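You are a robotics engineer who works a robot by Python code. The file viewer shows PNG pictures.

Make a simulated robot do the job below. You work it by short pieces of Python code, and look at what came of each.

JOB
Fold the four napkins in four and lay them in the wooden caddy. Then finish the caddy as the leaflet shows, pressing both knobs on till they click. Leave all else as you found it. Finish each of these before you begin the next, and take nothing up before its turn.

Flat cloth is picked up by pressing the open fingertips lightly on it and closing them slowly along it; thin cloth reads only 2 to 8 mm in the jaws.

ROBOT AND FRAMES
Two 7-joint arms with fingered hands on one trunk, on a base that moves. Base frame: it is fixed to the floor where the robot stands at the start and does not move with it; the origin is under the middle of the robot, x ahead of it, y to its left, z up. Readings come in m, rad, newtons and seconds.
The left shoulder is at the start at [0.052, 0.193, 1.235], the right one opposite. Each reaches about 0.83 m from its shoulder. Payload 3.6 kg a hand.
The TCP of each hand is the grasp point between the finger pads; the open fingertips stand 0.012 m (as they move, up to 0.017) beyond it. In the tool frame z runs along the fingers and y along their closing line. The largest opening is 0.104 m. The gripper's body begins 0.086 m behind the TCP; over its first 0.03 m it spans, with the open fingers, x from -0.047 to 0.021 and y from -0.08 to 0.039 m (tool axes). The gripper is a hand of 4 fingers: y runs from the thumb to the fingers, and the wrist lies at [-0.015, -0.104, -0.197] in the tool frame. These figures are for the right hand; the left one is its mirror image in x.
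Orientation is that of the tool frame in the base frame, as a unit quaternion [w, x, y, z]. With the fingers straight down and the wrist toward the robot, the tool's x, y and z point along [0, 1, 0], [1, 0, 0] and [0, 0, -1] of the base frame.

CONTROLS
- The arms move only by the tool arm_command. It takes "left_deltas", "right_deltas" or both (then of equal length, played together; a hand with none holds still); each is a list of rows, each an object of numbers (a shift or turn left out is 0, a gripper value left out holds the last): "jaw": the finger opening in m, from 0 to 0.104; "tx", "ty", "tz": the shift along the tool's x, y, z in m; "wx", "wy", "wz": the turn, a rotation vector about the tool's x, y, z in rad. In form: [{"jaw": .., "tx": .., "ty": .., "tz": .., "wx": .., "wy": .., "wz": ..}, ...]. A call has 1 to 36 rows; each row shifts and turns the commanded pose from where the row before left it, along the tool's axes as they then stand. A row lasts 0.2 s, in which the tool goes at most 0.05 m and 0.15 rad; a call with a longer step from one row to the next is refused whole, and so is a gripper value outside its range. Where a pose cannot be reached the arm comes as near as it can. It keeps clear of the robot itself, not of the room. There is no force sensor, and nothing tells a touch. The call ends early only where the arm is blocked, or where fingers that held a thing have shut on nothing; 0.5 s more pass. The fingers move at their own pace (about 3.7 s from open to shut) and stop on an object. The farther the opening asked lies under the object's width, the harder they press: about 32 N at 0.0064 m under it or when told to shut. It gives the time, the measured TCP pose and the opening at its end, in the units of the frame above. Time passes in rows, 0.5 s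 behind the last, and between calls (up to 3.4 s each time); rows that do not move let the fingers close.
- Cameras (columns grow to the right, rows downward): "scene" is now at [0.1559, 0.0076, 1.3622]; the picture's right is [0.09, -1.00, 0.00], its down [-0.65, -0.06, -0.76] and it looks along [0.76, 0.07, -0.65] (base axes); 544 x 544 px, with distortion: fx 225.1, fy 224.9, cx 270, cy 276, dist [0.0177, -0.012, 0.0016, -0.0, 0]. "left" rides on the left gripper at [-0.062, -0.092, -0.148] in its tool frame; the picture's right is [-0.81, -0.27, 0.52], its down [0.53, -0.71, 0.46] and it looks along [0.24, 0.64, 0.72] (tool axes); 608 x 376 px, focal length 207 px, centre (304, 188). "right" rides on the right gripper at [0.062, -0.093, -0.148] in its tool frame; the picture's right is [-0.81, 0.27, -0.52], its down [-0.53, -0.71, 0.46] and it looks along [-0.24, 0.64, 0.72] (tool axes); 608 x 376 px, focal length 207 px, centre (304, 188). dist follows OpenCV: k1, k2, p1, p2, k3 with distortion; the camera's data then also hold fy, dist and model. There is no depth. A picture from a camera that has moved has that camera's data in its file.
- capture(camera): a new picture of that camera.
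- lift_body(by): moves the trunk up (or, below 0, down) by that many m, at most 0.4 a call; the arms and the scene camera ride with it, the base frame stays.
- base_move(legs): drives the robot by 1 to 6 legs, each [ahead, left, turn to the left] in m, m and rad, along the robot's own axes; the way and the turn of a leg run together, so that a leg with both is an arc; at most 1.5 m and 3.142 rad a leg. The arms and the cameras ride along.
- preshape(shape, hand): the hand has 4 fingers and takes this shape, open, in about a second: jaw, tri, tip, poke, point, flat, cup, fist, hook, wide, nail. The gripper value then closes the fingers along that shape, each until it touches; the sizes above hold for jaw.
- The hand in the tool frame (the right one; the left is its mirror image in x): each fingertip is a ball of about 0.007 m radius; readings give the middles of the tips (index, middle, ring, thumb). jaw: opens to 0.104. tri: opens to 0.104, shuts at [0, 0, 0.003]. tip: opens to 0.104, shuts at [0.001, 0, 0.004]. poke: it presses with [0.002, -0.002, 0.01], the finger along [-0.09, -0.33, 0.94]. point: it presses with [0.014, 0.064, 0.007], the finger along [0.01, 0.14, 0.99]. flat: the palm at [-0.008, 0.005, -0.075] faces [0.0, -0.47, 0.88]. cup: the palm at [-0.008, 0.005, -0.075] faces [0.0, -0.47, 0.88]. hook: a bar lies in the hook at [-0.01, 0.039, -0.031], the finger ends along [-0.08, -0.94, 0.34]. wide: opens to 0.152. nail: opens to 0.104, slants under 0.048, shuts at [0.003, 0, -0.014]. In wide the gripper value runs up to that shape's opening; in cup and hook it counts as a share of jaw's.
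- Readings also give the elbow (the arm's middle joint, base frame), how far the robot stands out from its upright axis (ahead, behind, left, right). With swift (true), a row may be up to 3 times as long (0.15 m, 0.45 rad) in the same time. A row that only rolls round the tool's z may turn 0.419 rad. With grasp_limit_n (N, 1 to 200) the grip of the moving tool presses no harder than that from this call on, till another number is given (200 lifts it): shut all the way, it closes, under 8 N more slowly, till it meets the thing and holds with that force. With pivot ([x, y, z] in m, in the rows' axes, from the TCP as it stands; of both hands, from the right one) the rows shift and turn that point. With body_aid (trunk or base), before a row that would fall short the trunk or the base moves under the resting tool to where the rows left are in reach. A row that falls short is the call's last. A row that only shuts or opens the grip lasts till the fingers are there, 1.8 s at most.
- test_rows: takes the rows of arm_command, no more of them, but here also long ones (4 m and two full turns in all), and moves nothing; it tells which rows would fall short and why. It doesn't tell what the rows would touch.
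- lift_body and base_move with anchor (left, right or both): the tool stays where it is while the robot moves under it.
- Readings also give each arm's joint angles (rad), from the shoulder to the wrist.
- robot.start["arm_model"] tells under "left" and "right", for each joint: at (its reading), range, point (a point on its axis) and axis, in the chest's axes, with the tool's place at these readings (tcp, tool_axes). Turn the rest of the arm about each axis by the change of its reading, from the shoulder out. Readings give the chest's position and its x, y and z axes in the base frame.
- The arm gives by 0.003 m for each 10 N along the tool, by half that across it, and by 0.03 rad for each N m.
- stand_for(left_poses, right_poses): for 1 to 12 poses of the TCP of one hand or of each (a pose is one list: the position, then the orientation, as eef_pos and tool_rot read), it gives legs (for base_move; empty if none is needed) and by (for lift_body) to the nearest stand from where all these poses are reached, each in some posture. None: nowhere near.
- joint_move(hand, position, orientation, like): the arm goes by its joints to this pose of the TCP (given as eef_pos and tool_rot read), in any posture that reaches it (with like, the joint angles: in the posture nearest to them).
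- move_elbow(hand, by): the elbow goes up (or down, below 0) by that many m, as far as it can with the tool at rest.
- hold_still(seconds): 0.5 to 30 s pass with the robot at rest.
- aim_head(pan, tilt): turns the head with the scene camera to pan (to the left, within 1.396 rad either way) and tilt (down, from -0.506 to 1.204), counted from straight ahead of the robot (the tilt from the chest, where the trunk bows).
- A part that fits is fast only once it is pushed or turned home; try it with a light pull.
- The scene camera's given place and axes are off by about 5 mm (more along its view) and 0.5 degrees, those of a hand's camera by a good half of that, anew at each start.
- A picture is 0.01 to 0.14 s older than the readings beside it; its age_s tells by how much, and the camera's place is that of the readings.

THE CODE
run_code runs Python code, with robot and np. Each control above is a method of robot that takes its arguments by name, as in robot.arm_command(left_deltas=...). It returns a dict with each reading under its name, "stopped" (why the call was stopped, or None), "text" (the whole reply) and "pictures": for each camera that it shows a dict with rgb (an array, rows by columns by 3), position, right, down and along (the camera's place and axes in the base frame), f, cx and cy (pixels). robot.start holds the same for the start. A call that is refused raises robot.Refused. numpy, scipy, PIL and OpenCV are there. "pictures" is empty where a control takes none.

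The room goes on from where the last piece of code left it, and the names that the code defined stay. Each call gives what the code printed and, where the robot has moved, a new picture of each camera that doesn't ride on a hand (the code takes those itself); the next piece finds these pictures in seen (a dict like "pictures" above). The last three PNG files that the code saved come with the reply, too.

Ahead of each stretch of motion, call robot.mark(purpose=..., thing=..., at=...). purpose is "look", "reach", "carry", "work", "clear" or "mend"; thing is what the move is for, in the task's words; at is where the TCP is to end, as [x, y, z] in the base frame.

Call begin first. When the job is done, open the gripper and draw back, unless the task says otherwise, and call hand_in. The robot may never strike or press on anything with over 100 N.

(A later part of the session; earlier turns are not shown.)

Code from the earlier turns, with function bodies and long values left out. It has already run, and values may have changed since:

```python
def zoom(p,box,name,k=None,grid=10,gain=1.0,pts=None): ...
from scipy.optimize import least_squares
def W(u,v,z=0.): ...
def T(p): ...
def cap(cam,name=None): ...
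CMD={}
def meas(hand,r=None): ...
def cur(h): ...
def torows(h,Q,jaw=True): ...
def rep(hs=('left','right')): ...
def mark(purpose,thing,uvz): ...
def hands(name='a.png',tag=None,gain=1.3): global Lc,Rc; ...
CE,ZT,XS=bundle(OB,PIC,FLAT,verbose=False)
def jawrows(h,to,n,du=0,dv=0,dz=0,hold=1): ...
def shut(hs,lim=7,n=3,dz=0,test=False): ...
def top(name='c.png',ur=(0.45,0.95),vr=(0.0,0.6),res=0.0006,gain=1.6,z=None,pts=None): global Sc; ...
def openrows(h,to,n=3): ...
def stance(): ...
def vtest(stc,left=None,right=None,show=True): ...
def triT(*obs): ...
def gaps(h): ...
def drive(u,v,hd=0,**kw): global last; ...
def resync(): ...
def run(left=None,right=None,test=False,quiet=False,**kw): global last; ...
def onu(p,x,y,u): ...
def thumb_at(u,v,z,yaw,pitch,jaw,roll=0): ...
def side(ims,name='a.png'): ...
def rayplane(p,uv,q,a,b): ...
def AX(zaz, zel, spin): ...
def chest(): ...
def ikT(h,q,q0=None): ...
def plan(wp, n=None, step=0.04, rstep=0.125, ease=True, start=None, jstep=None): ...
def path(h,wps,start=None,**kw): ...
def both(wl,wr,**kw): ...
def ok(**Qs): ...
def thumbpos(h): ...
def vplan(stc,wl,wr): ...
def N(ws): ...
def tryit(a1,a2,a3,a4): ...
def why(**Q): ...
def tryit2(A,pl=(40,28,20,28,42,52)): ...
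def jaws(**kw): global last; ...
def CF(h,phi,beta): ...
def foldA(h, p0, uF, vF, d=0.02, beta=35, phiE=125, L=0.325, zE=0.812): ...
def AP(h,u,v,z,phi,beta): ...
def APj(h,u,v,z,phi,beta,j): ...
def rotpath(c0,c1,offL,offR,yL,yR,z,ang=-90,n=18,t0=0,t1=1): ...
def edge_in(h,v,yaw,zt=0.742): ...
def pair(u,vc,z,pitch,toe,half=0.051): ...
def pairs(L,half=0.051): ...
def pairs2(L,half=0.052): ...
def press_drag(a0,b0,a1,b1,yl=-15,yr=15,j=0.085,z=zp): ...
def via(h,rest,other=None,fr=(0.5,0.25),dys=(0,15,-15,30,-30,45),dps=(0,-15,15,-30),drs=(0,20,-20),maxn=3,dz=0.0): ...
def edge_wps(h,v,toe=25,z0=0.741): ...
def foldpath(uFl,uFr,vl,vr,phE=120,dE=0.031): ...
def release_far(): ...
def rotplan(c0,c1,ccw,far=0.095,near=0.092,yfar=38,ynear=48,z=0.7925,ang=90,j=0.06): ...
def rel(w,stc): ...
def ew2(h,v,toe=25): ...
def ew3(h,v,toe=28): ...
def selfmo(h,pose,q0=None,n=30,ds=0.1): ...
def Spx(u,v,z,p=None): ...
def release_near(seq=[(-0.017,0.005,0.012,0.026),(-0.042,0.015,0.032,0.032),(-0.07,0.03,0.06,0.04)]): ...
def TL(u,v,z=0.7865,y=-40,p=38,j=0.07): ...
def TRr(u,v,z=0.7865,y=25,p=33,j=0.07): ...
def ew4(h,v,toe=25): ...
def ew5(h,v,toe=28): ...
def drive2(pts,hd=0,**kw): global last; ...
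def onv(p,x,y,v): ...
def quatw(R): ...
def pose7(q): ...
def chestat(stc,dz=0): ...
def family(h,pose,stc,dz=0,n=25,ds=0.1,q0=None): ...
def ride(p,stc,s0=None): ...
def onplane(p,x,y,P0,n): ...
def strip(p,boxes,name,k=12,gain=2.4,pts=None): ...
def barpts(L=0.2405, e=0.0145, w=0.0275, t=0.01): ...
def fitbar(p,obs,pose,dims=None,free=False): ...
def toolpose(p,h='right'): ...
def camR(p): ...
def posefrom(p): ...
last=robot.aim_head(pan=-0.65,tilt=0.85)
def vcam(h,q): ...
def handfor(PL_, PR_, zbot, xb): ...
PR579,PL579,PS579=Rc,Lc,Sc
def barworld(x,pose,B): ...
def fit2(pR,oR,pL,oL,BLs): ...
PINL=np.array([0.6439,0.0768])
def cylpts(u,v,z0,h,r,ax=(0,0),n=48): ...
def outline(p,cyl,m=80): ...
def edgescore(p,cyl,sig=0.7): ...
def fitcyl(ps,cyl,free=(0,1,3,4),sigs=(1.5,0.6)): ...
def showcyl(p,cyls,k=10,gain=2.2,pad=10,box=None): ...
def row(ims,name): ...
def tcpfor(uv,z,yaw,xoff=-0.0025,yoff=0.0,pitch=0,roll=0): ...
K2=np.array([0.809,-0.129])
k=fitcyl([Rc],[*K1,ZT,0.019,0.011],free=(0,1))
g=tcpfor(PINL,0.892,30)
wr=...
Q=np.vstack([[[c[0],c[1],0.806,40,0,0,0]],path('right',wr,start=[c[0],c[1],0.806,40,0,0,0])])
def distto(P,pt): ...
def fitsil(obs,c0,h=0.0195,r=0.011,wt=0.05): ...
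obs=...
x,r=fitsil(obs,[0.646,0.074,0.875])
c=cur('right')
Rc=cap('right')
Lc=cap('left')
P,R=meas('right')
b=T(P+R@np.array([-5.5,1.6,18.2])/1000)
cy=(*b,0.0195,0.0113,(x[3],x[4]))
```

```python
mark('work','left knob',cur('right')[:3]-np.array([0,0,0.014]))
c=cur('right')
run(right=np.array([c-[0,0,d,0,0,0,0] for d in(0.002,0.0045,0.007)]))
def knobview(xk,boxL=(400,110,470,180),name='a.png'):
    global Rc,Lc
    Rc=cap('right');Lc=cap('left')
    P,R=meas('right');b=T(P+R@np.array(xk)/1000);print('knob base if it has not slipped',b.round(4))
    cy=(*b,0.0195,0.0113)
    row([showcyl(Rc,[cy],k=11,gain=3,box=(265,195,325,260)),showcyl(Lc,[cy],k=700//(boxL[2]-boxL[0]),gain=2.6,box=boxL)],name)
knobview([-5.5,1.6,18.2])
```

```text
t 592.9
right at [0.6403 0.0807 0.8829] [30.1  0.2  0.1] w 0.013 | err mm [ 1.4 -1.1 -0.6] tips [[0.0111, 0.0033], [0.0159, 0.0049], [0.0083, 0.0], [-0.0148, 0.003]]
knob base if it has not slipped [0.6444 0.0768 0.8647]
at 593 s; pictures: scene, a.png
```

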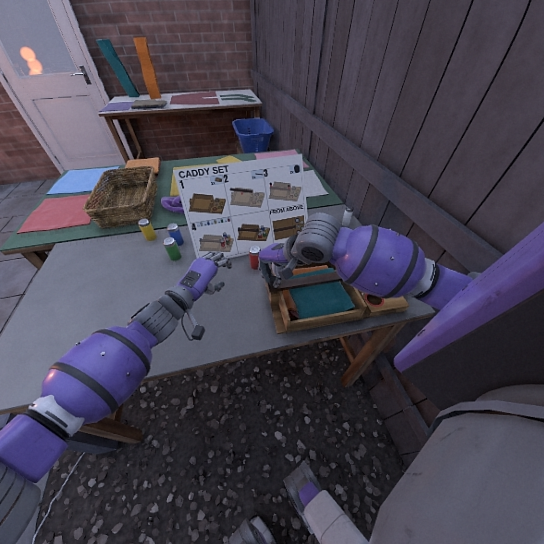

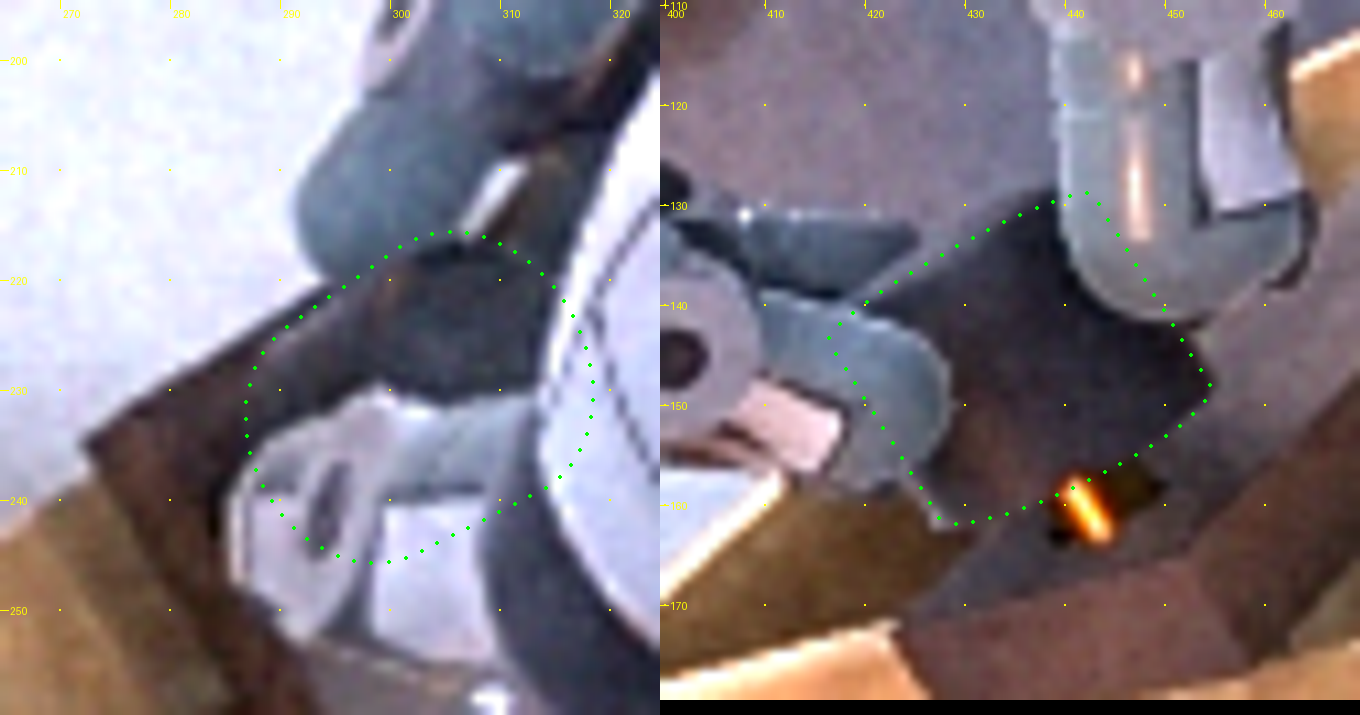

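```python
c=cur('right')
run(right=np.array([c-[0,0,d,0,0,0,0] for d in(0.003,0.006,0.009)]))
knobview([-5.5,1.6,18.2])
```

```text
t 594.0
right at [0.6404 0.0809 0.8769] [30.1  0.4  0. ] w 0.0133 | err mm [ 1.6 -0.8  2.4] tips [[0.0111, 0.0033], [0.0161, 0.004], [0.0083, 0.0], [-0.015, 0.0031]]
knob base if it has not slipped [0.6447 0.0771 0.8587]
at 594 s; pictures: scene, a.png
```

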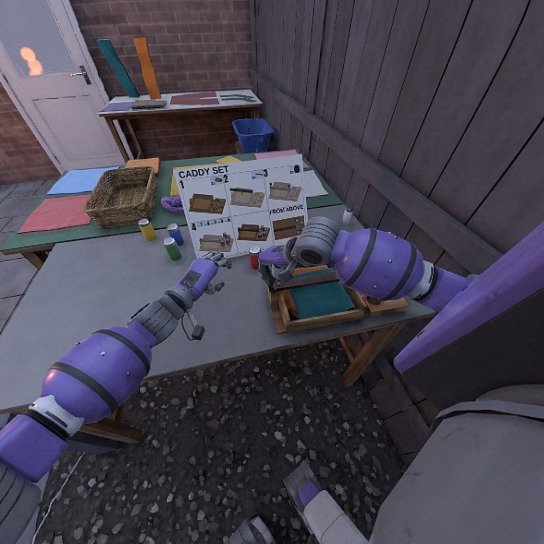

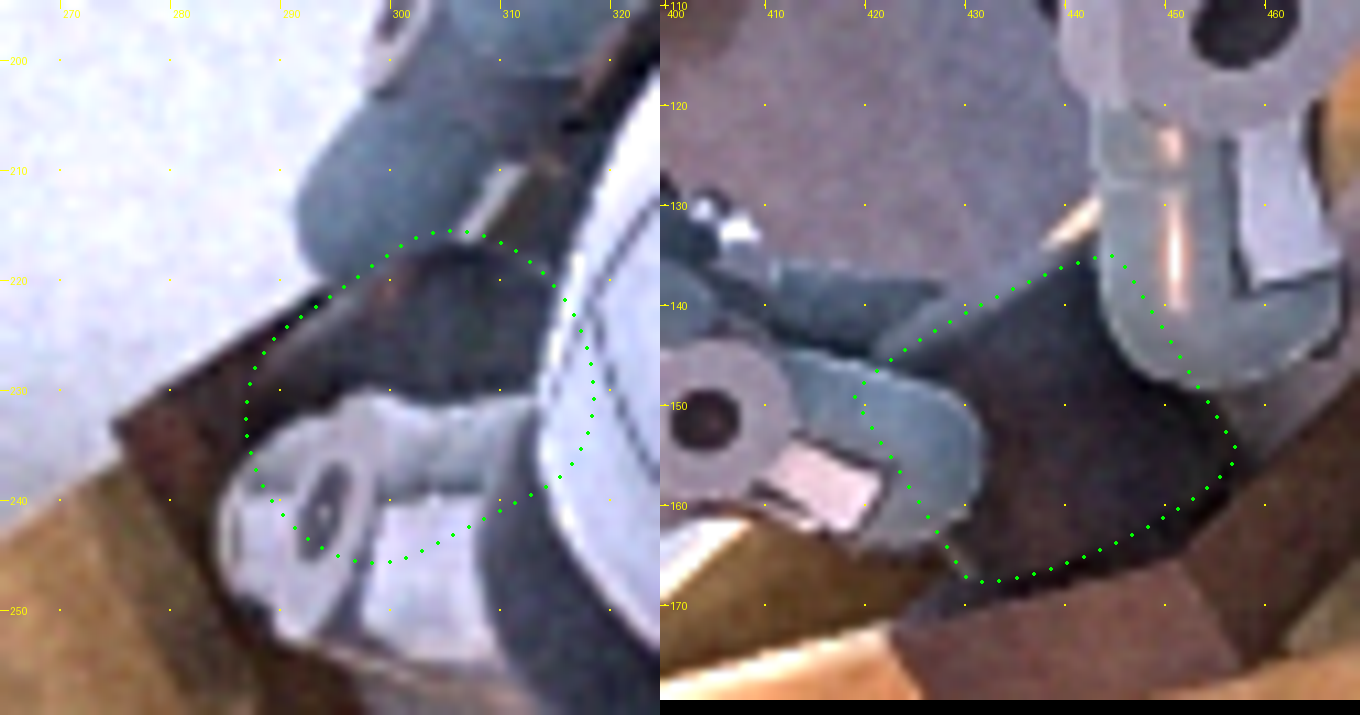

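```python
c=cur('right');zneutral=0.8772
run(right=np.array([c-[0,0,d,0,0,0,0] for d in(0.002,0.004,0.006,0.006)]))
knobview([-5.5,1.6,18.2]);PL595=Lc
```

```text
t 595.1
right at [0.6403 0.0811 0.8754] [30.1  0.7 -0.1] w 0.013 | err mm [ 1.5 -0.7  6.9] tips [[0.0111, 0.0033], [0.0147, 0.0031], [0.0083, 0.0], [-0.015, 0.0031]]
knob base if it has not slipped [0.6447 0.0772 0.8572]
at 595 s; pictures: scene, a.png
```

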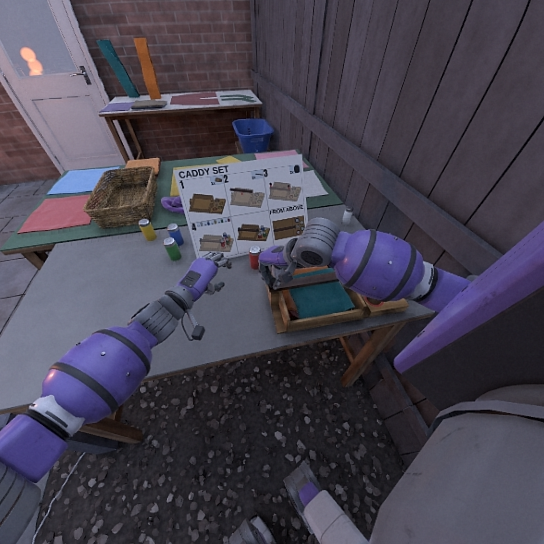

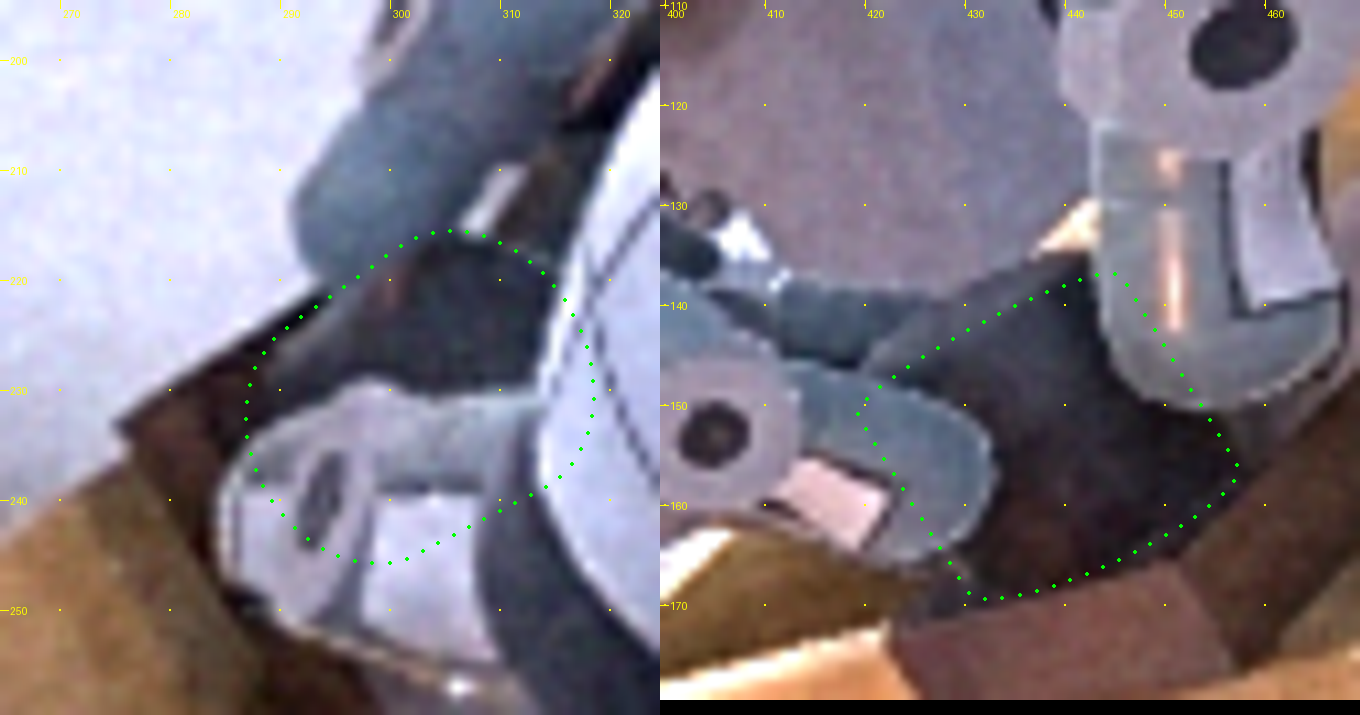

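```python
c=cur('right')
run(right=np.array([np.r_[c[:2],z,c[3:]] for z in(0.873,0.8775,0.880)]))
knobview([-5.5,1.6,18.2]);PL596=Lc
row([zoom(p,(410,125,465,185),None,k=12,gain=3) for p in(PL595,PL596)],'b.png')
```

```text
t 596.2
right at [0.6399 0.0808 0.8795] [30.1  0.2  0.1] w 0.0122 | err mm [ 1.  -0.9 -0.5] tips [[0.0111, 0.0033], [0.0161, 0.0053], [0.0083, 0.0], [-0.0151, 0.0035]]
knob base if it has not slipped [0.6441 0.0769 0.8613]
at 596 s; pictures: scene, a.png, b.png
```

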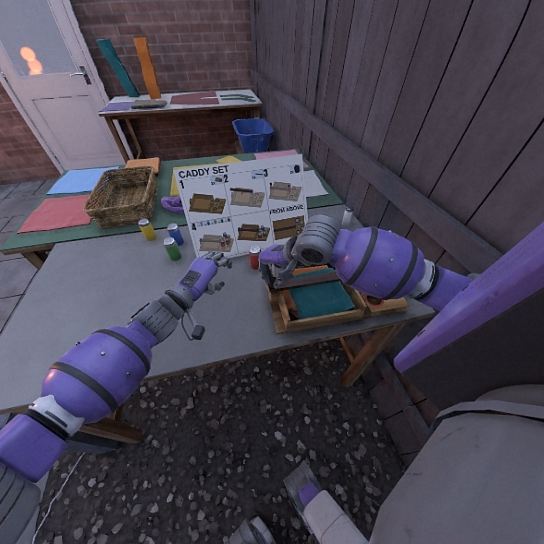

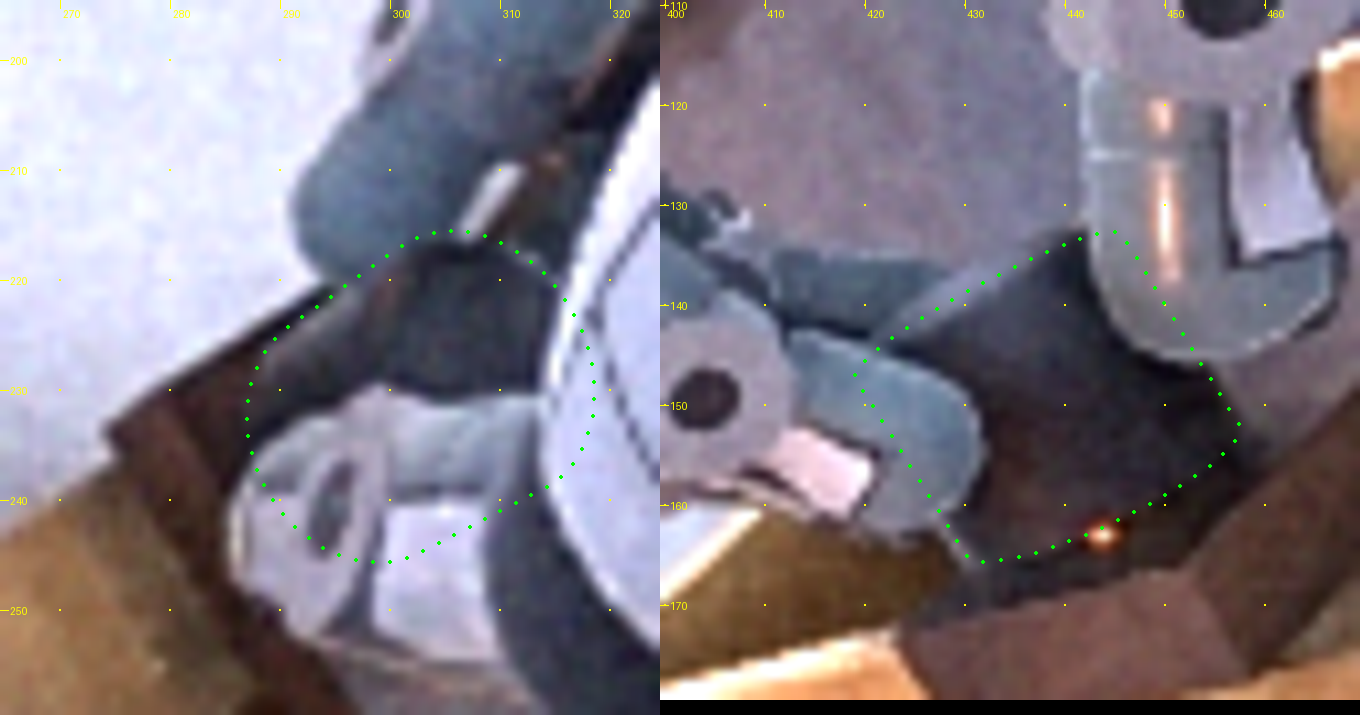

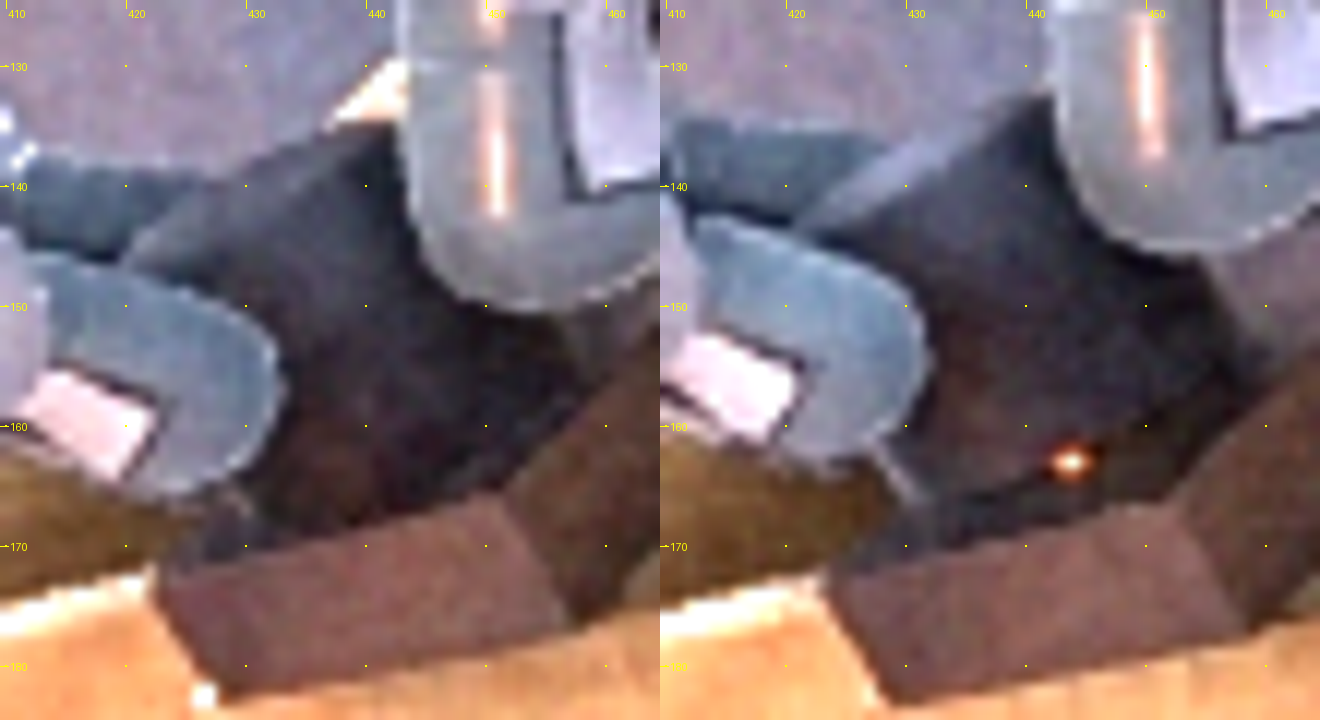

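```python
c=cur('right')
Z=lambda zs:np.array([np.r_[c[:2],z,c[3:]] for z in zs])
run(right=Z((0.885,0.890,0.8905)))
knobview([-5.5,1.6,18.2])
```

```text
t 597.0
right at [0.6397 0.0809 0.8903] [30.1  0.2  0.1] w 0.0126 | err mm [ 0.8 -0.9 -0.2] tips [[0.0111, 0.0033], [0.0161, 0.0053], [0.0083, 0.0], [-0.015, 0.0036]]
knob base if it has not slipped [0.6439 0.077  0.8721]
at 597 s; pictures: scene, a.png
```

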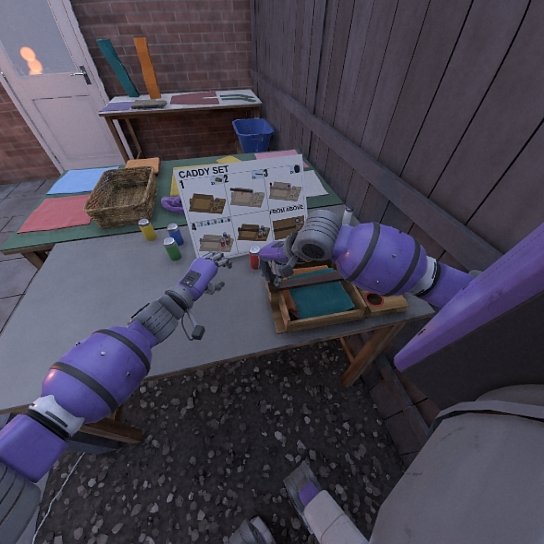

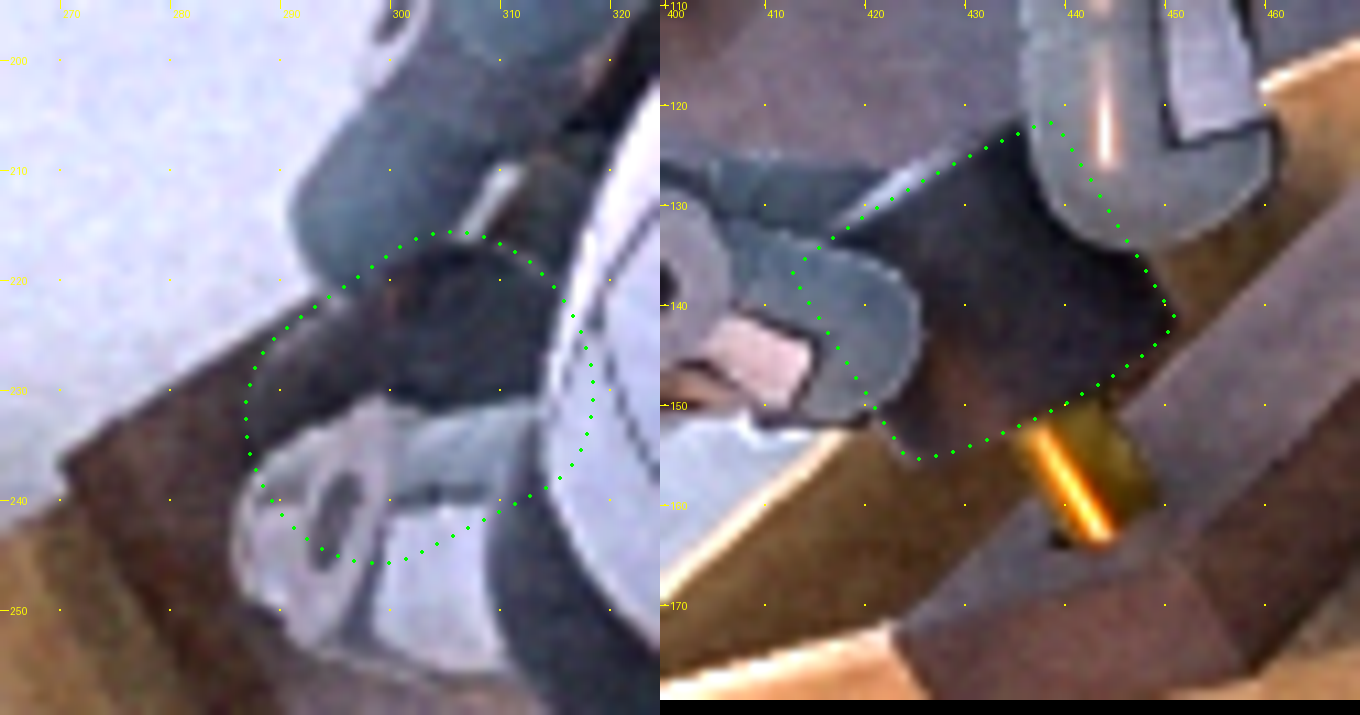

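```python
def push(h,Q,**kw):
    global last
    rows,new=torows(h,np.array(Q));last=robot.arm_command(**{h+'_deltas':rows},**kw);CMD[h]=new
    print('t',last['t'],'stopped',last['stopped']);rep([h])
    if last['stopped']: print(last['text'][:500]);resync()
push('right',Z((0.887,0.883,0.879,0.876)))
push('right',Z((0.876,0.872,0.869,0.866,0.863,0.863)),grasp_limit_n=40)
knobview([-5.5,1.6,18.2]);PL599=Lc
row([zoom(p,(410,125,465,185),None,k=12,gain=3) for p in(PL595,PL599)],'b.png')
```

```text
t 598.3 stopped None
right at [0.6403 0.081  0.8774] [30.1  0.3 -0. ] w 0.0119 | err mm [ 1.5 -0.8  1.4] tips [[0.0111, 0.0033], [0.0158, 0.0043], [0.0083, 0.0], [-0.0153, 0.0024]]
t 600.0 stopped None
right at [0.6406 0.0842 0.8663] [30.2  0.6  0.1] w 0.004 | err mm [1.8 2.4 3.3] tips [[0.0088, 0.0034], [0.0048, 0.0014], [0.0056, 0.0], [0.0068, -0.0042]]
knob base if it has not slipped [0.6449 0.0803 0.8481]
at 600 s; pictures: scene, a.png, b.png
```

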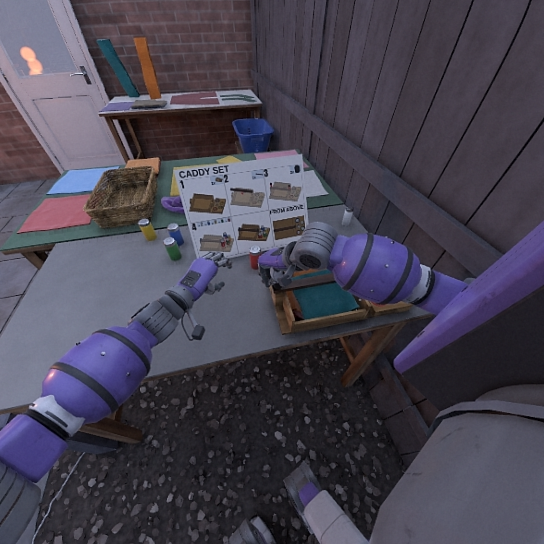

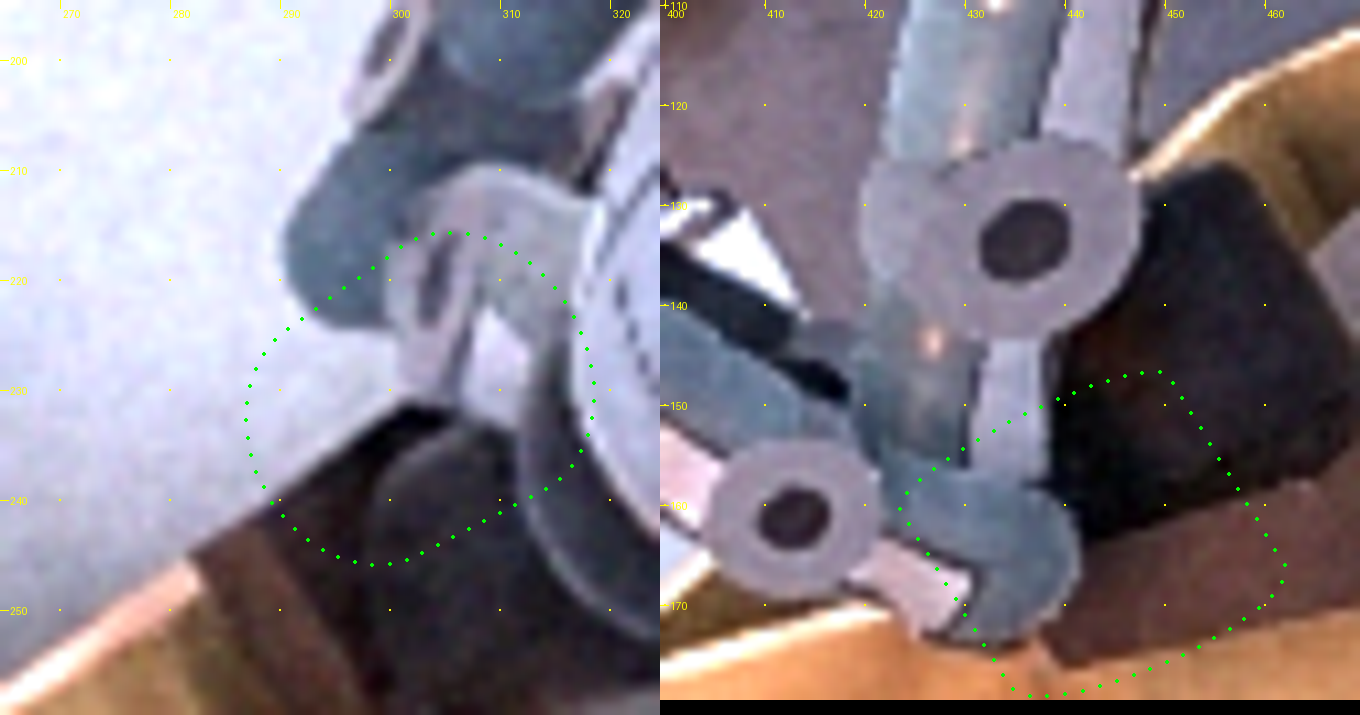

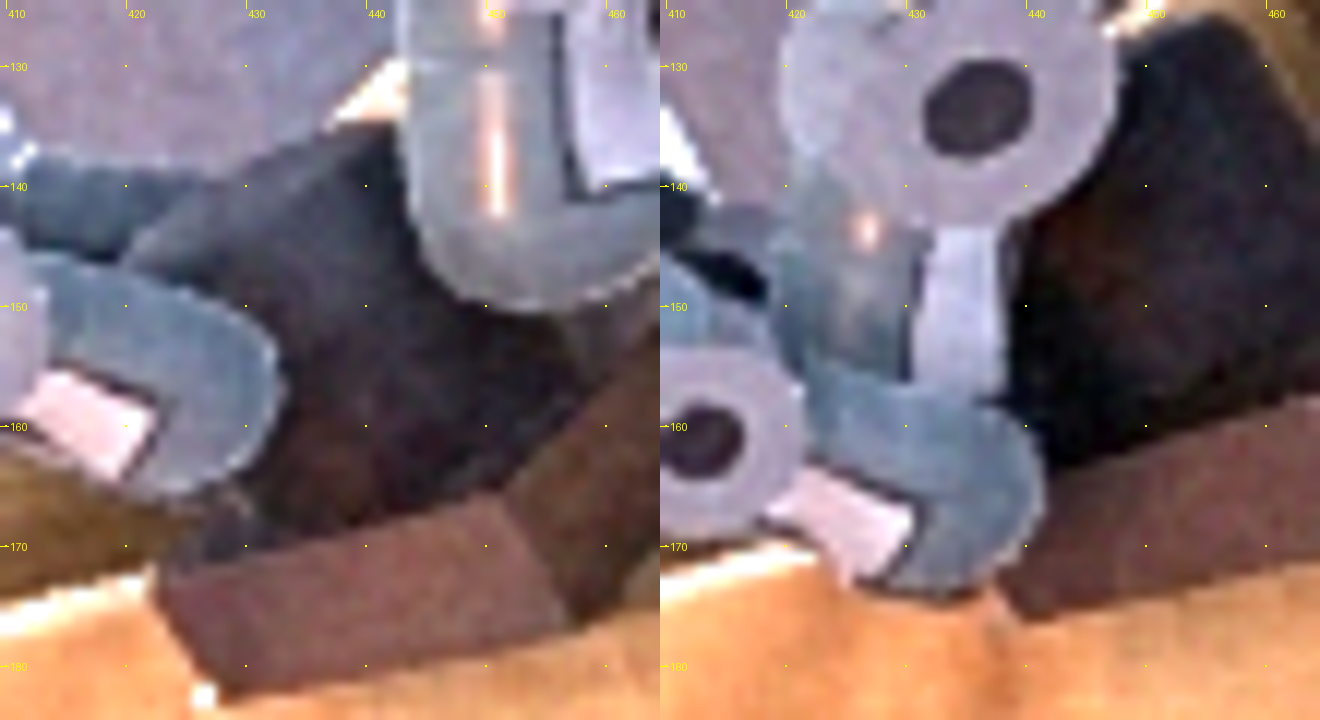

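```python
Sc=cap('scene');hands(gain=1.7);PR600,PL600,PS600=Rc,Lc,Sc
row([zoom(PS579,(250,235,420,345),None,k=4,gain=1.7),zoom(Sc,(250,235,420,345),None,k=4,gain=1.7)],'b.png')
print(last['right_fingertips'])
```

```text
[[0.0063, 0.0088, 0.0034], [-0.011, 0.0048, 0.0014], [-0.0276, 0.0056, 0.0], [-0.0008, 0.0068, -0.0042]]
at 600 s; pictures: a.png, b.png
```

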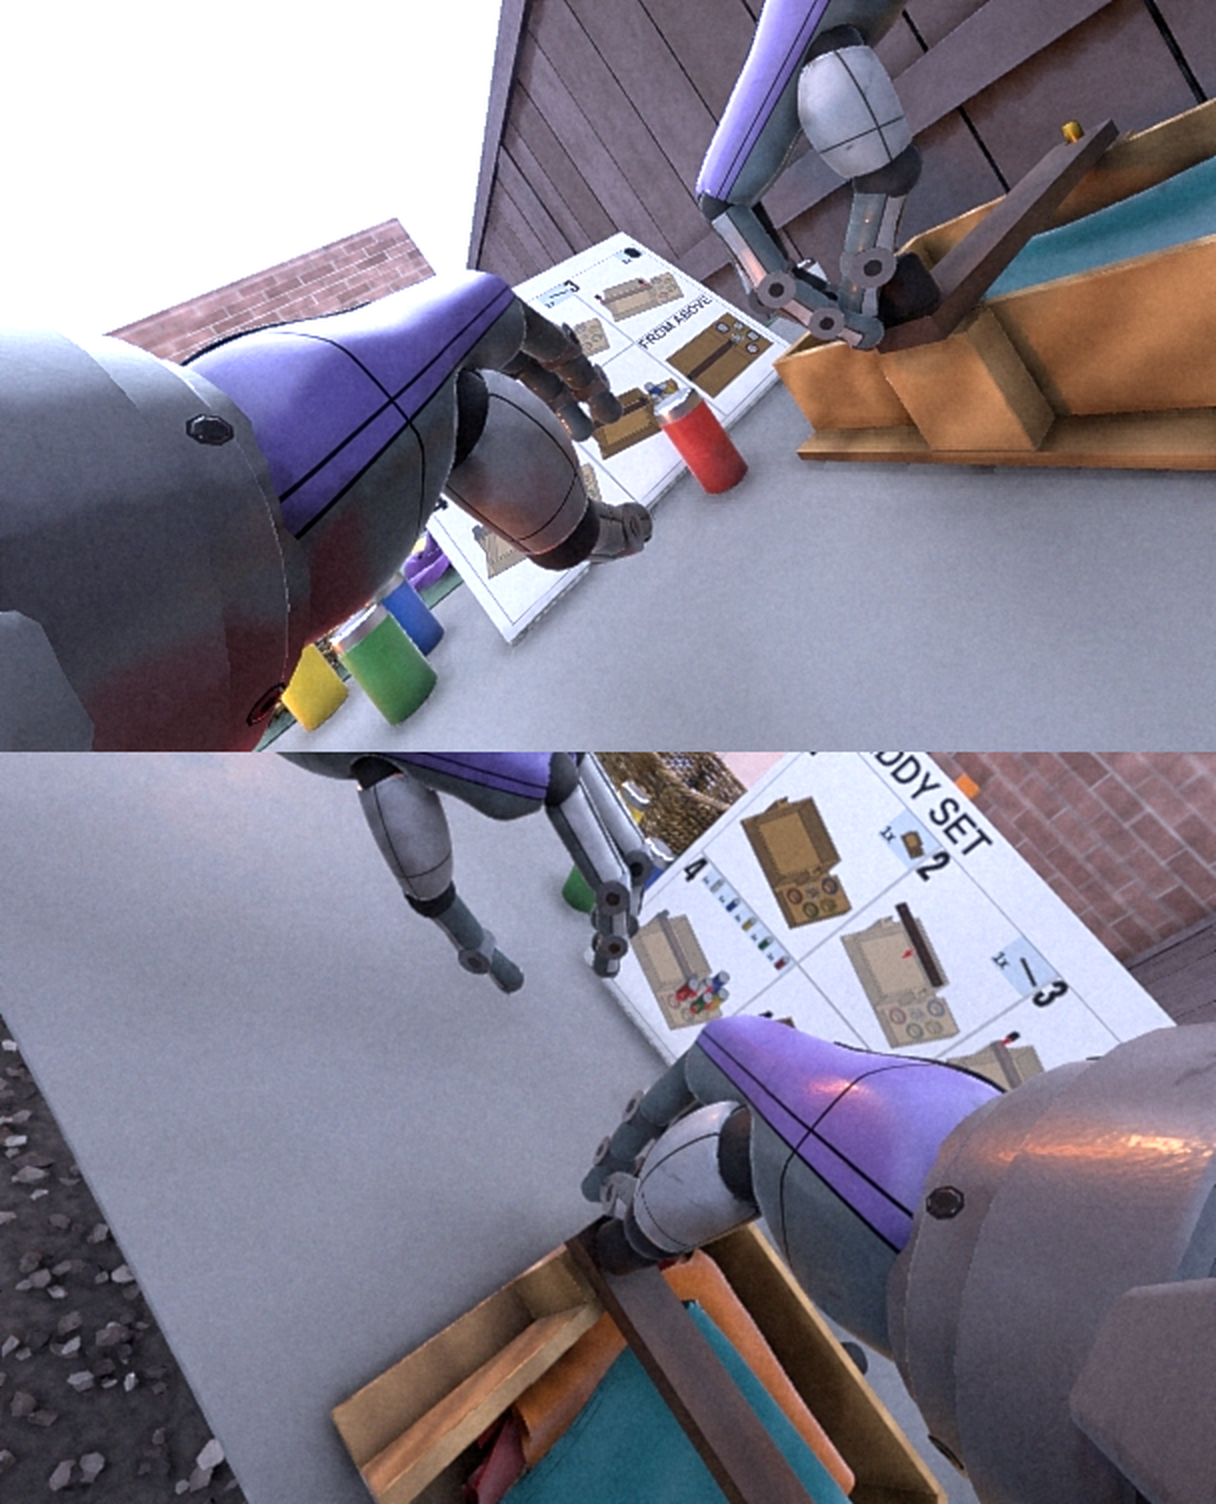

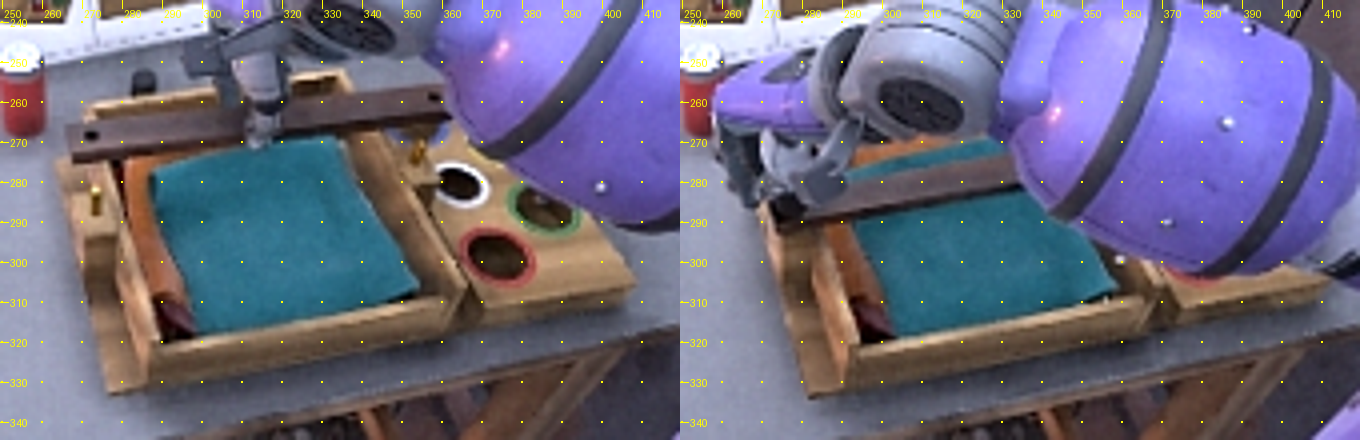

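```python
resync();c=cur('right');c[6]=0;CMD['right'][2]=0
mark('clear','left knob',[c[0],c[1]+0.004,0.91])
Q0=np.array([np.r_[c[0]-0.001,c[1]+0.002,c[2]+0.003,c[3:]],np.r_[c[0]-0.002,c[1]+0.004,c[2]+0.015,c[3:]],np.r_[c[0],c[1]+0.003,0.902,c[3:]]])
run(right=Q0,grasp_limit_n=10,quiet=True)
g=tcpfor(K2,0.83,40)
wr=[[0.67,0.05,0.92,32,0,0,0.02],[0.745,-0.05,0.915,36,0,0,0.04],[0.80,-0.118,0.885,39,0,0,0.04],g+[0.04]]
mark('reach','right knob',tcpfor(K2,0.7985,40))
run(right=path('right',wr))
print(T(last['right_elbow']).round(3))
Rc=cap('right');Lc=cap('left');PR603,PL603=Rc,Lc
k=fitcyl([Rc],[*K2,ZT,0.019,0.011],free=(0,1));print(k)
row([showcyl(Rc,[k],k=5,pad=50),zoom(Lc,(420,110,490,180),None,k=10,gain=2.6)],'a.png');hands('b.png',gain=1.7)
```

```text
STOPPED stopped in row 3 (right hand): the held thing left the tool; the commanded pose is now the measured one 
right at [0.6399 0.0838 0.8983] [30.1  0.3 -0. ] w 0.0 | err mm [-0.8 -3.4 -3.7] tips [[0.0076, 0.0055], [0.0056, 0.0034], [0.0029, 0.001], [0.0063, -0.0007]]
Traceback (most recent call last):
  File "code288", line 4, in <module>
    run(right=Q0,grasp_limit_n=10,quiet=True)
    ~~~^^^^^^^^^^^^^^^^^^^^^^^^^^^^^^^^^^^^^^
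  File "code38", line 23, in run
    print('STOPPED',last['stopped'],last['text'].split('t: ')[0][:400]);rep(Qs);resync();raise RuntimeError('stopped')
                                                                                         ^^^^^^^^^^^^^^^^^^^^^^^^^^^^^
RuntimeError: stopped
at 601 s; pictures: scene
```

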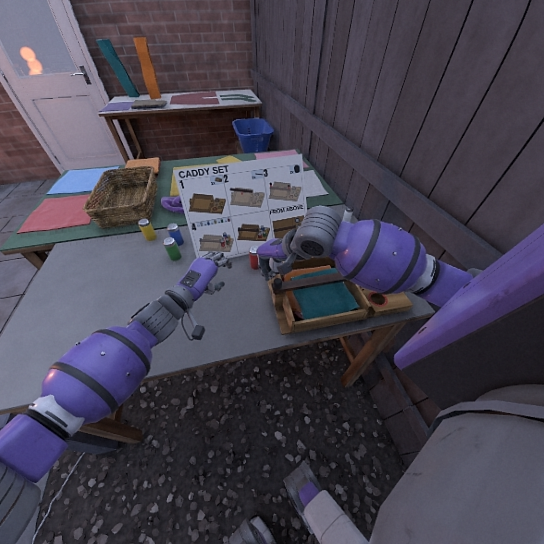

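```python
Rc=cap('right');Lc=cap('left');PR601,PL601=Rc,Lc
row([zoom(Rc,(260,195,330,275),None,k=9,gain=3),zoom(Lc,(400,100,480,180),None,k=9,gain=2.6)],'a.png')
print(cur('right'))
```

```text
[ 6.39865309e-01  8.38037933e-02  8.98300000e-01  3.00532113e+01
  2.55986273e-01 -9.73556068e-03  0.00000000e+00]
at 601 s; pictures: a.png
```

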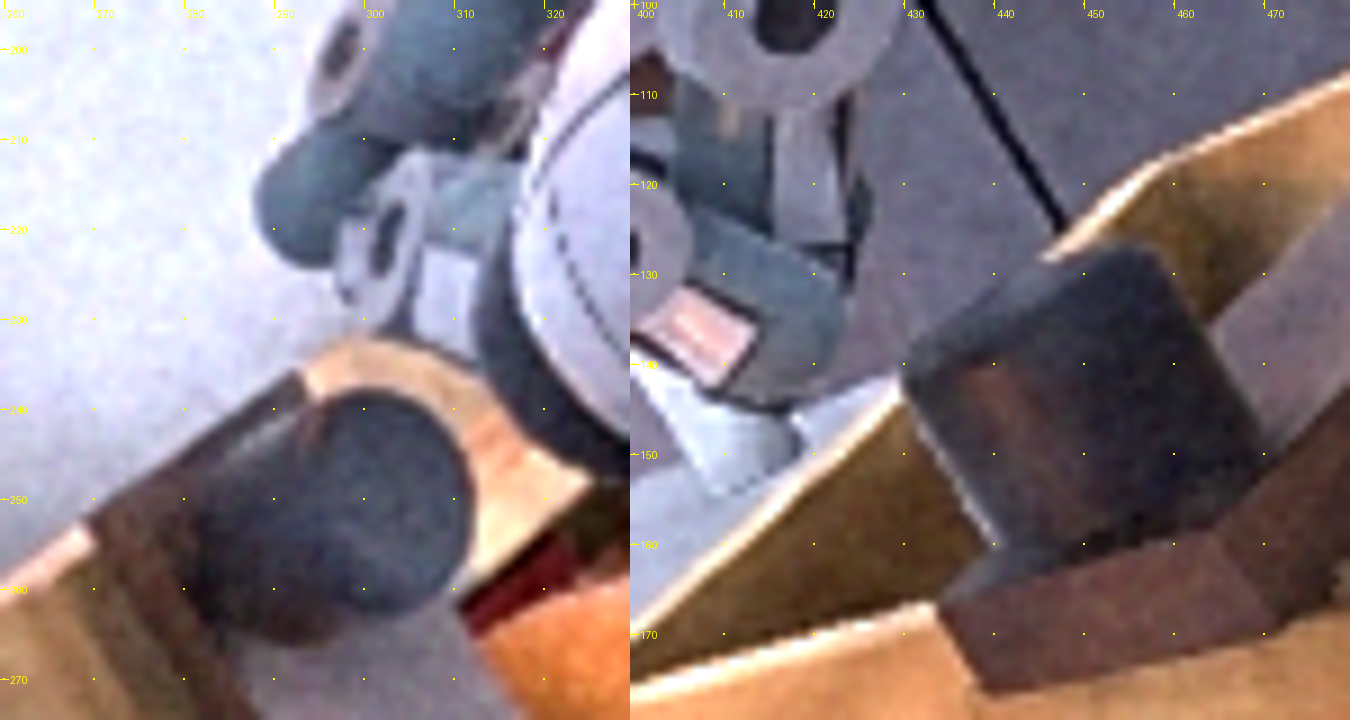

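```python
kl=fitcyl([Rc,Lc],[0.638,0.064,0.859,0.02,0.0113],free=(0,1,2,3,4));print(kl)
row([showcyl(Rc,[kl],k=9),showcyl(Lc,[kl],k=9)],'c.png')
g=tcpfor(K2,0.83,40)
wr=[[0.655,0.07,0.917,31,0,0,0.02],[0.745,-0.05,0.915,36,0,0,0.04],[0.80,-0.118,0.885,39,0,0,0.04],g+[0.04]]
mark('reach','right knob',tcpfor(K2,0.7985,40))
run(right=path('right',wr))
print(T(last['right_elbow']).round(3))
Rc=cap('right');Lc=cap('left');PR603,PL603=Rc,Lc
k=fitcyl([Rc],[*K2,ZT,0.019,0.011],free=(0,1));print(k)
row([showcyl(Rc,[k],k=5,pad=50),zoom(Lc,(420,110,490,180),None,k=10,gain=2.6)],'a.png');hands('b.png',gain=1.7)
```

```text
[0.6404 0.0651 0.8554 0.0225 0.0113]
t 603.5
right at [ 0.8071 -0.1268  0.8297] [39.9 -0.3  0. ] w 0.0392 | err mm [-0.3  0.3 -0.3] tips [[0.0271, 0.0042], [0.0267, 0.0044], [0.0265, 0.0012], [-0.0275, 0.0024]]
[ 0.454 -0.17   1.076]
[ 0.808  -0.1268  0.7827  0.019   0.011 ]
at 604 s; pictures: scene, c.png, a.png, b.png
```

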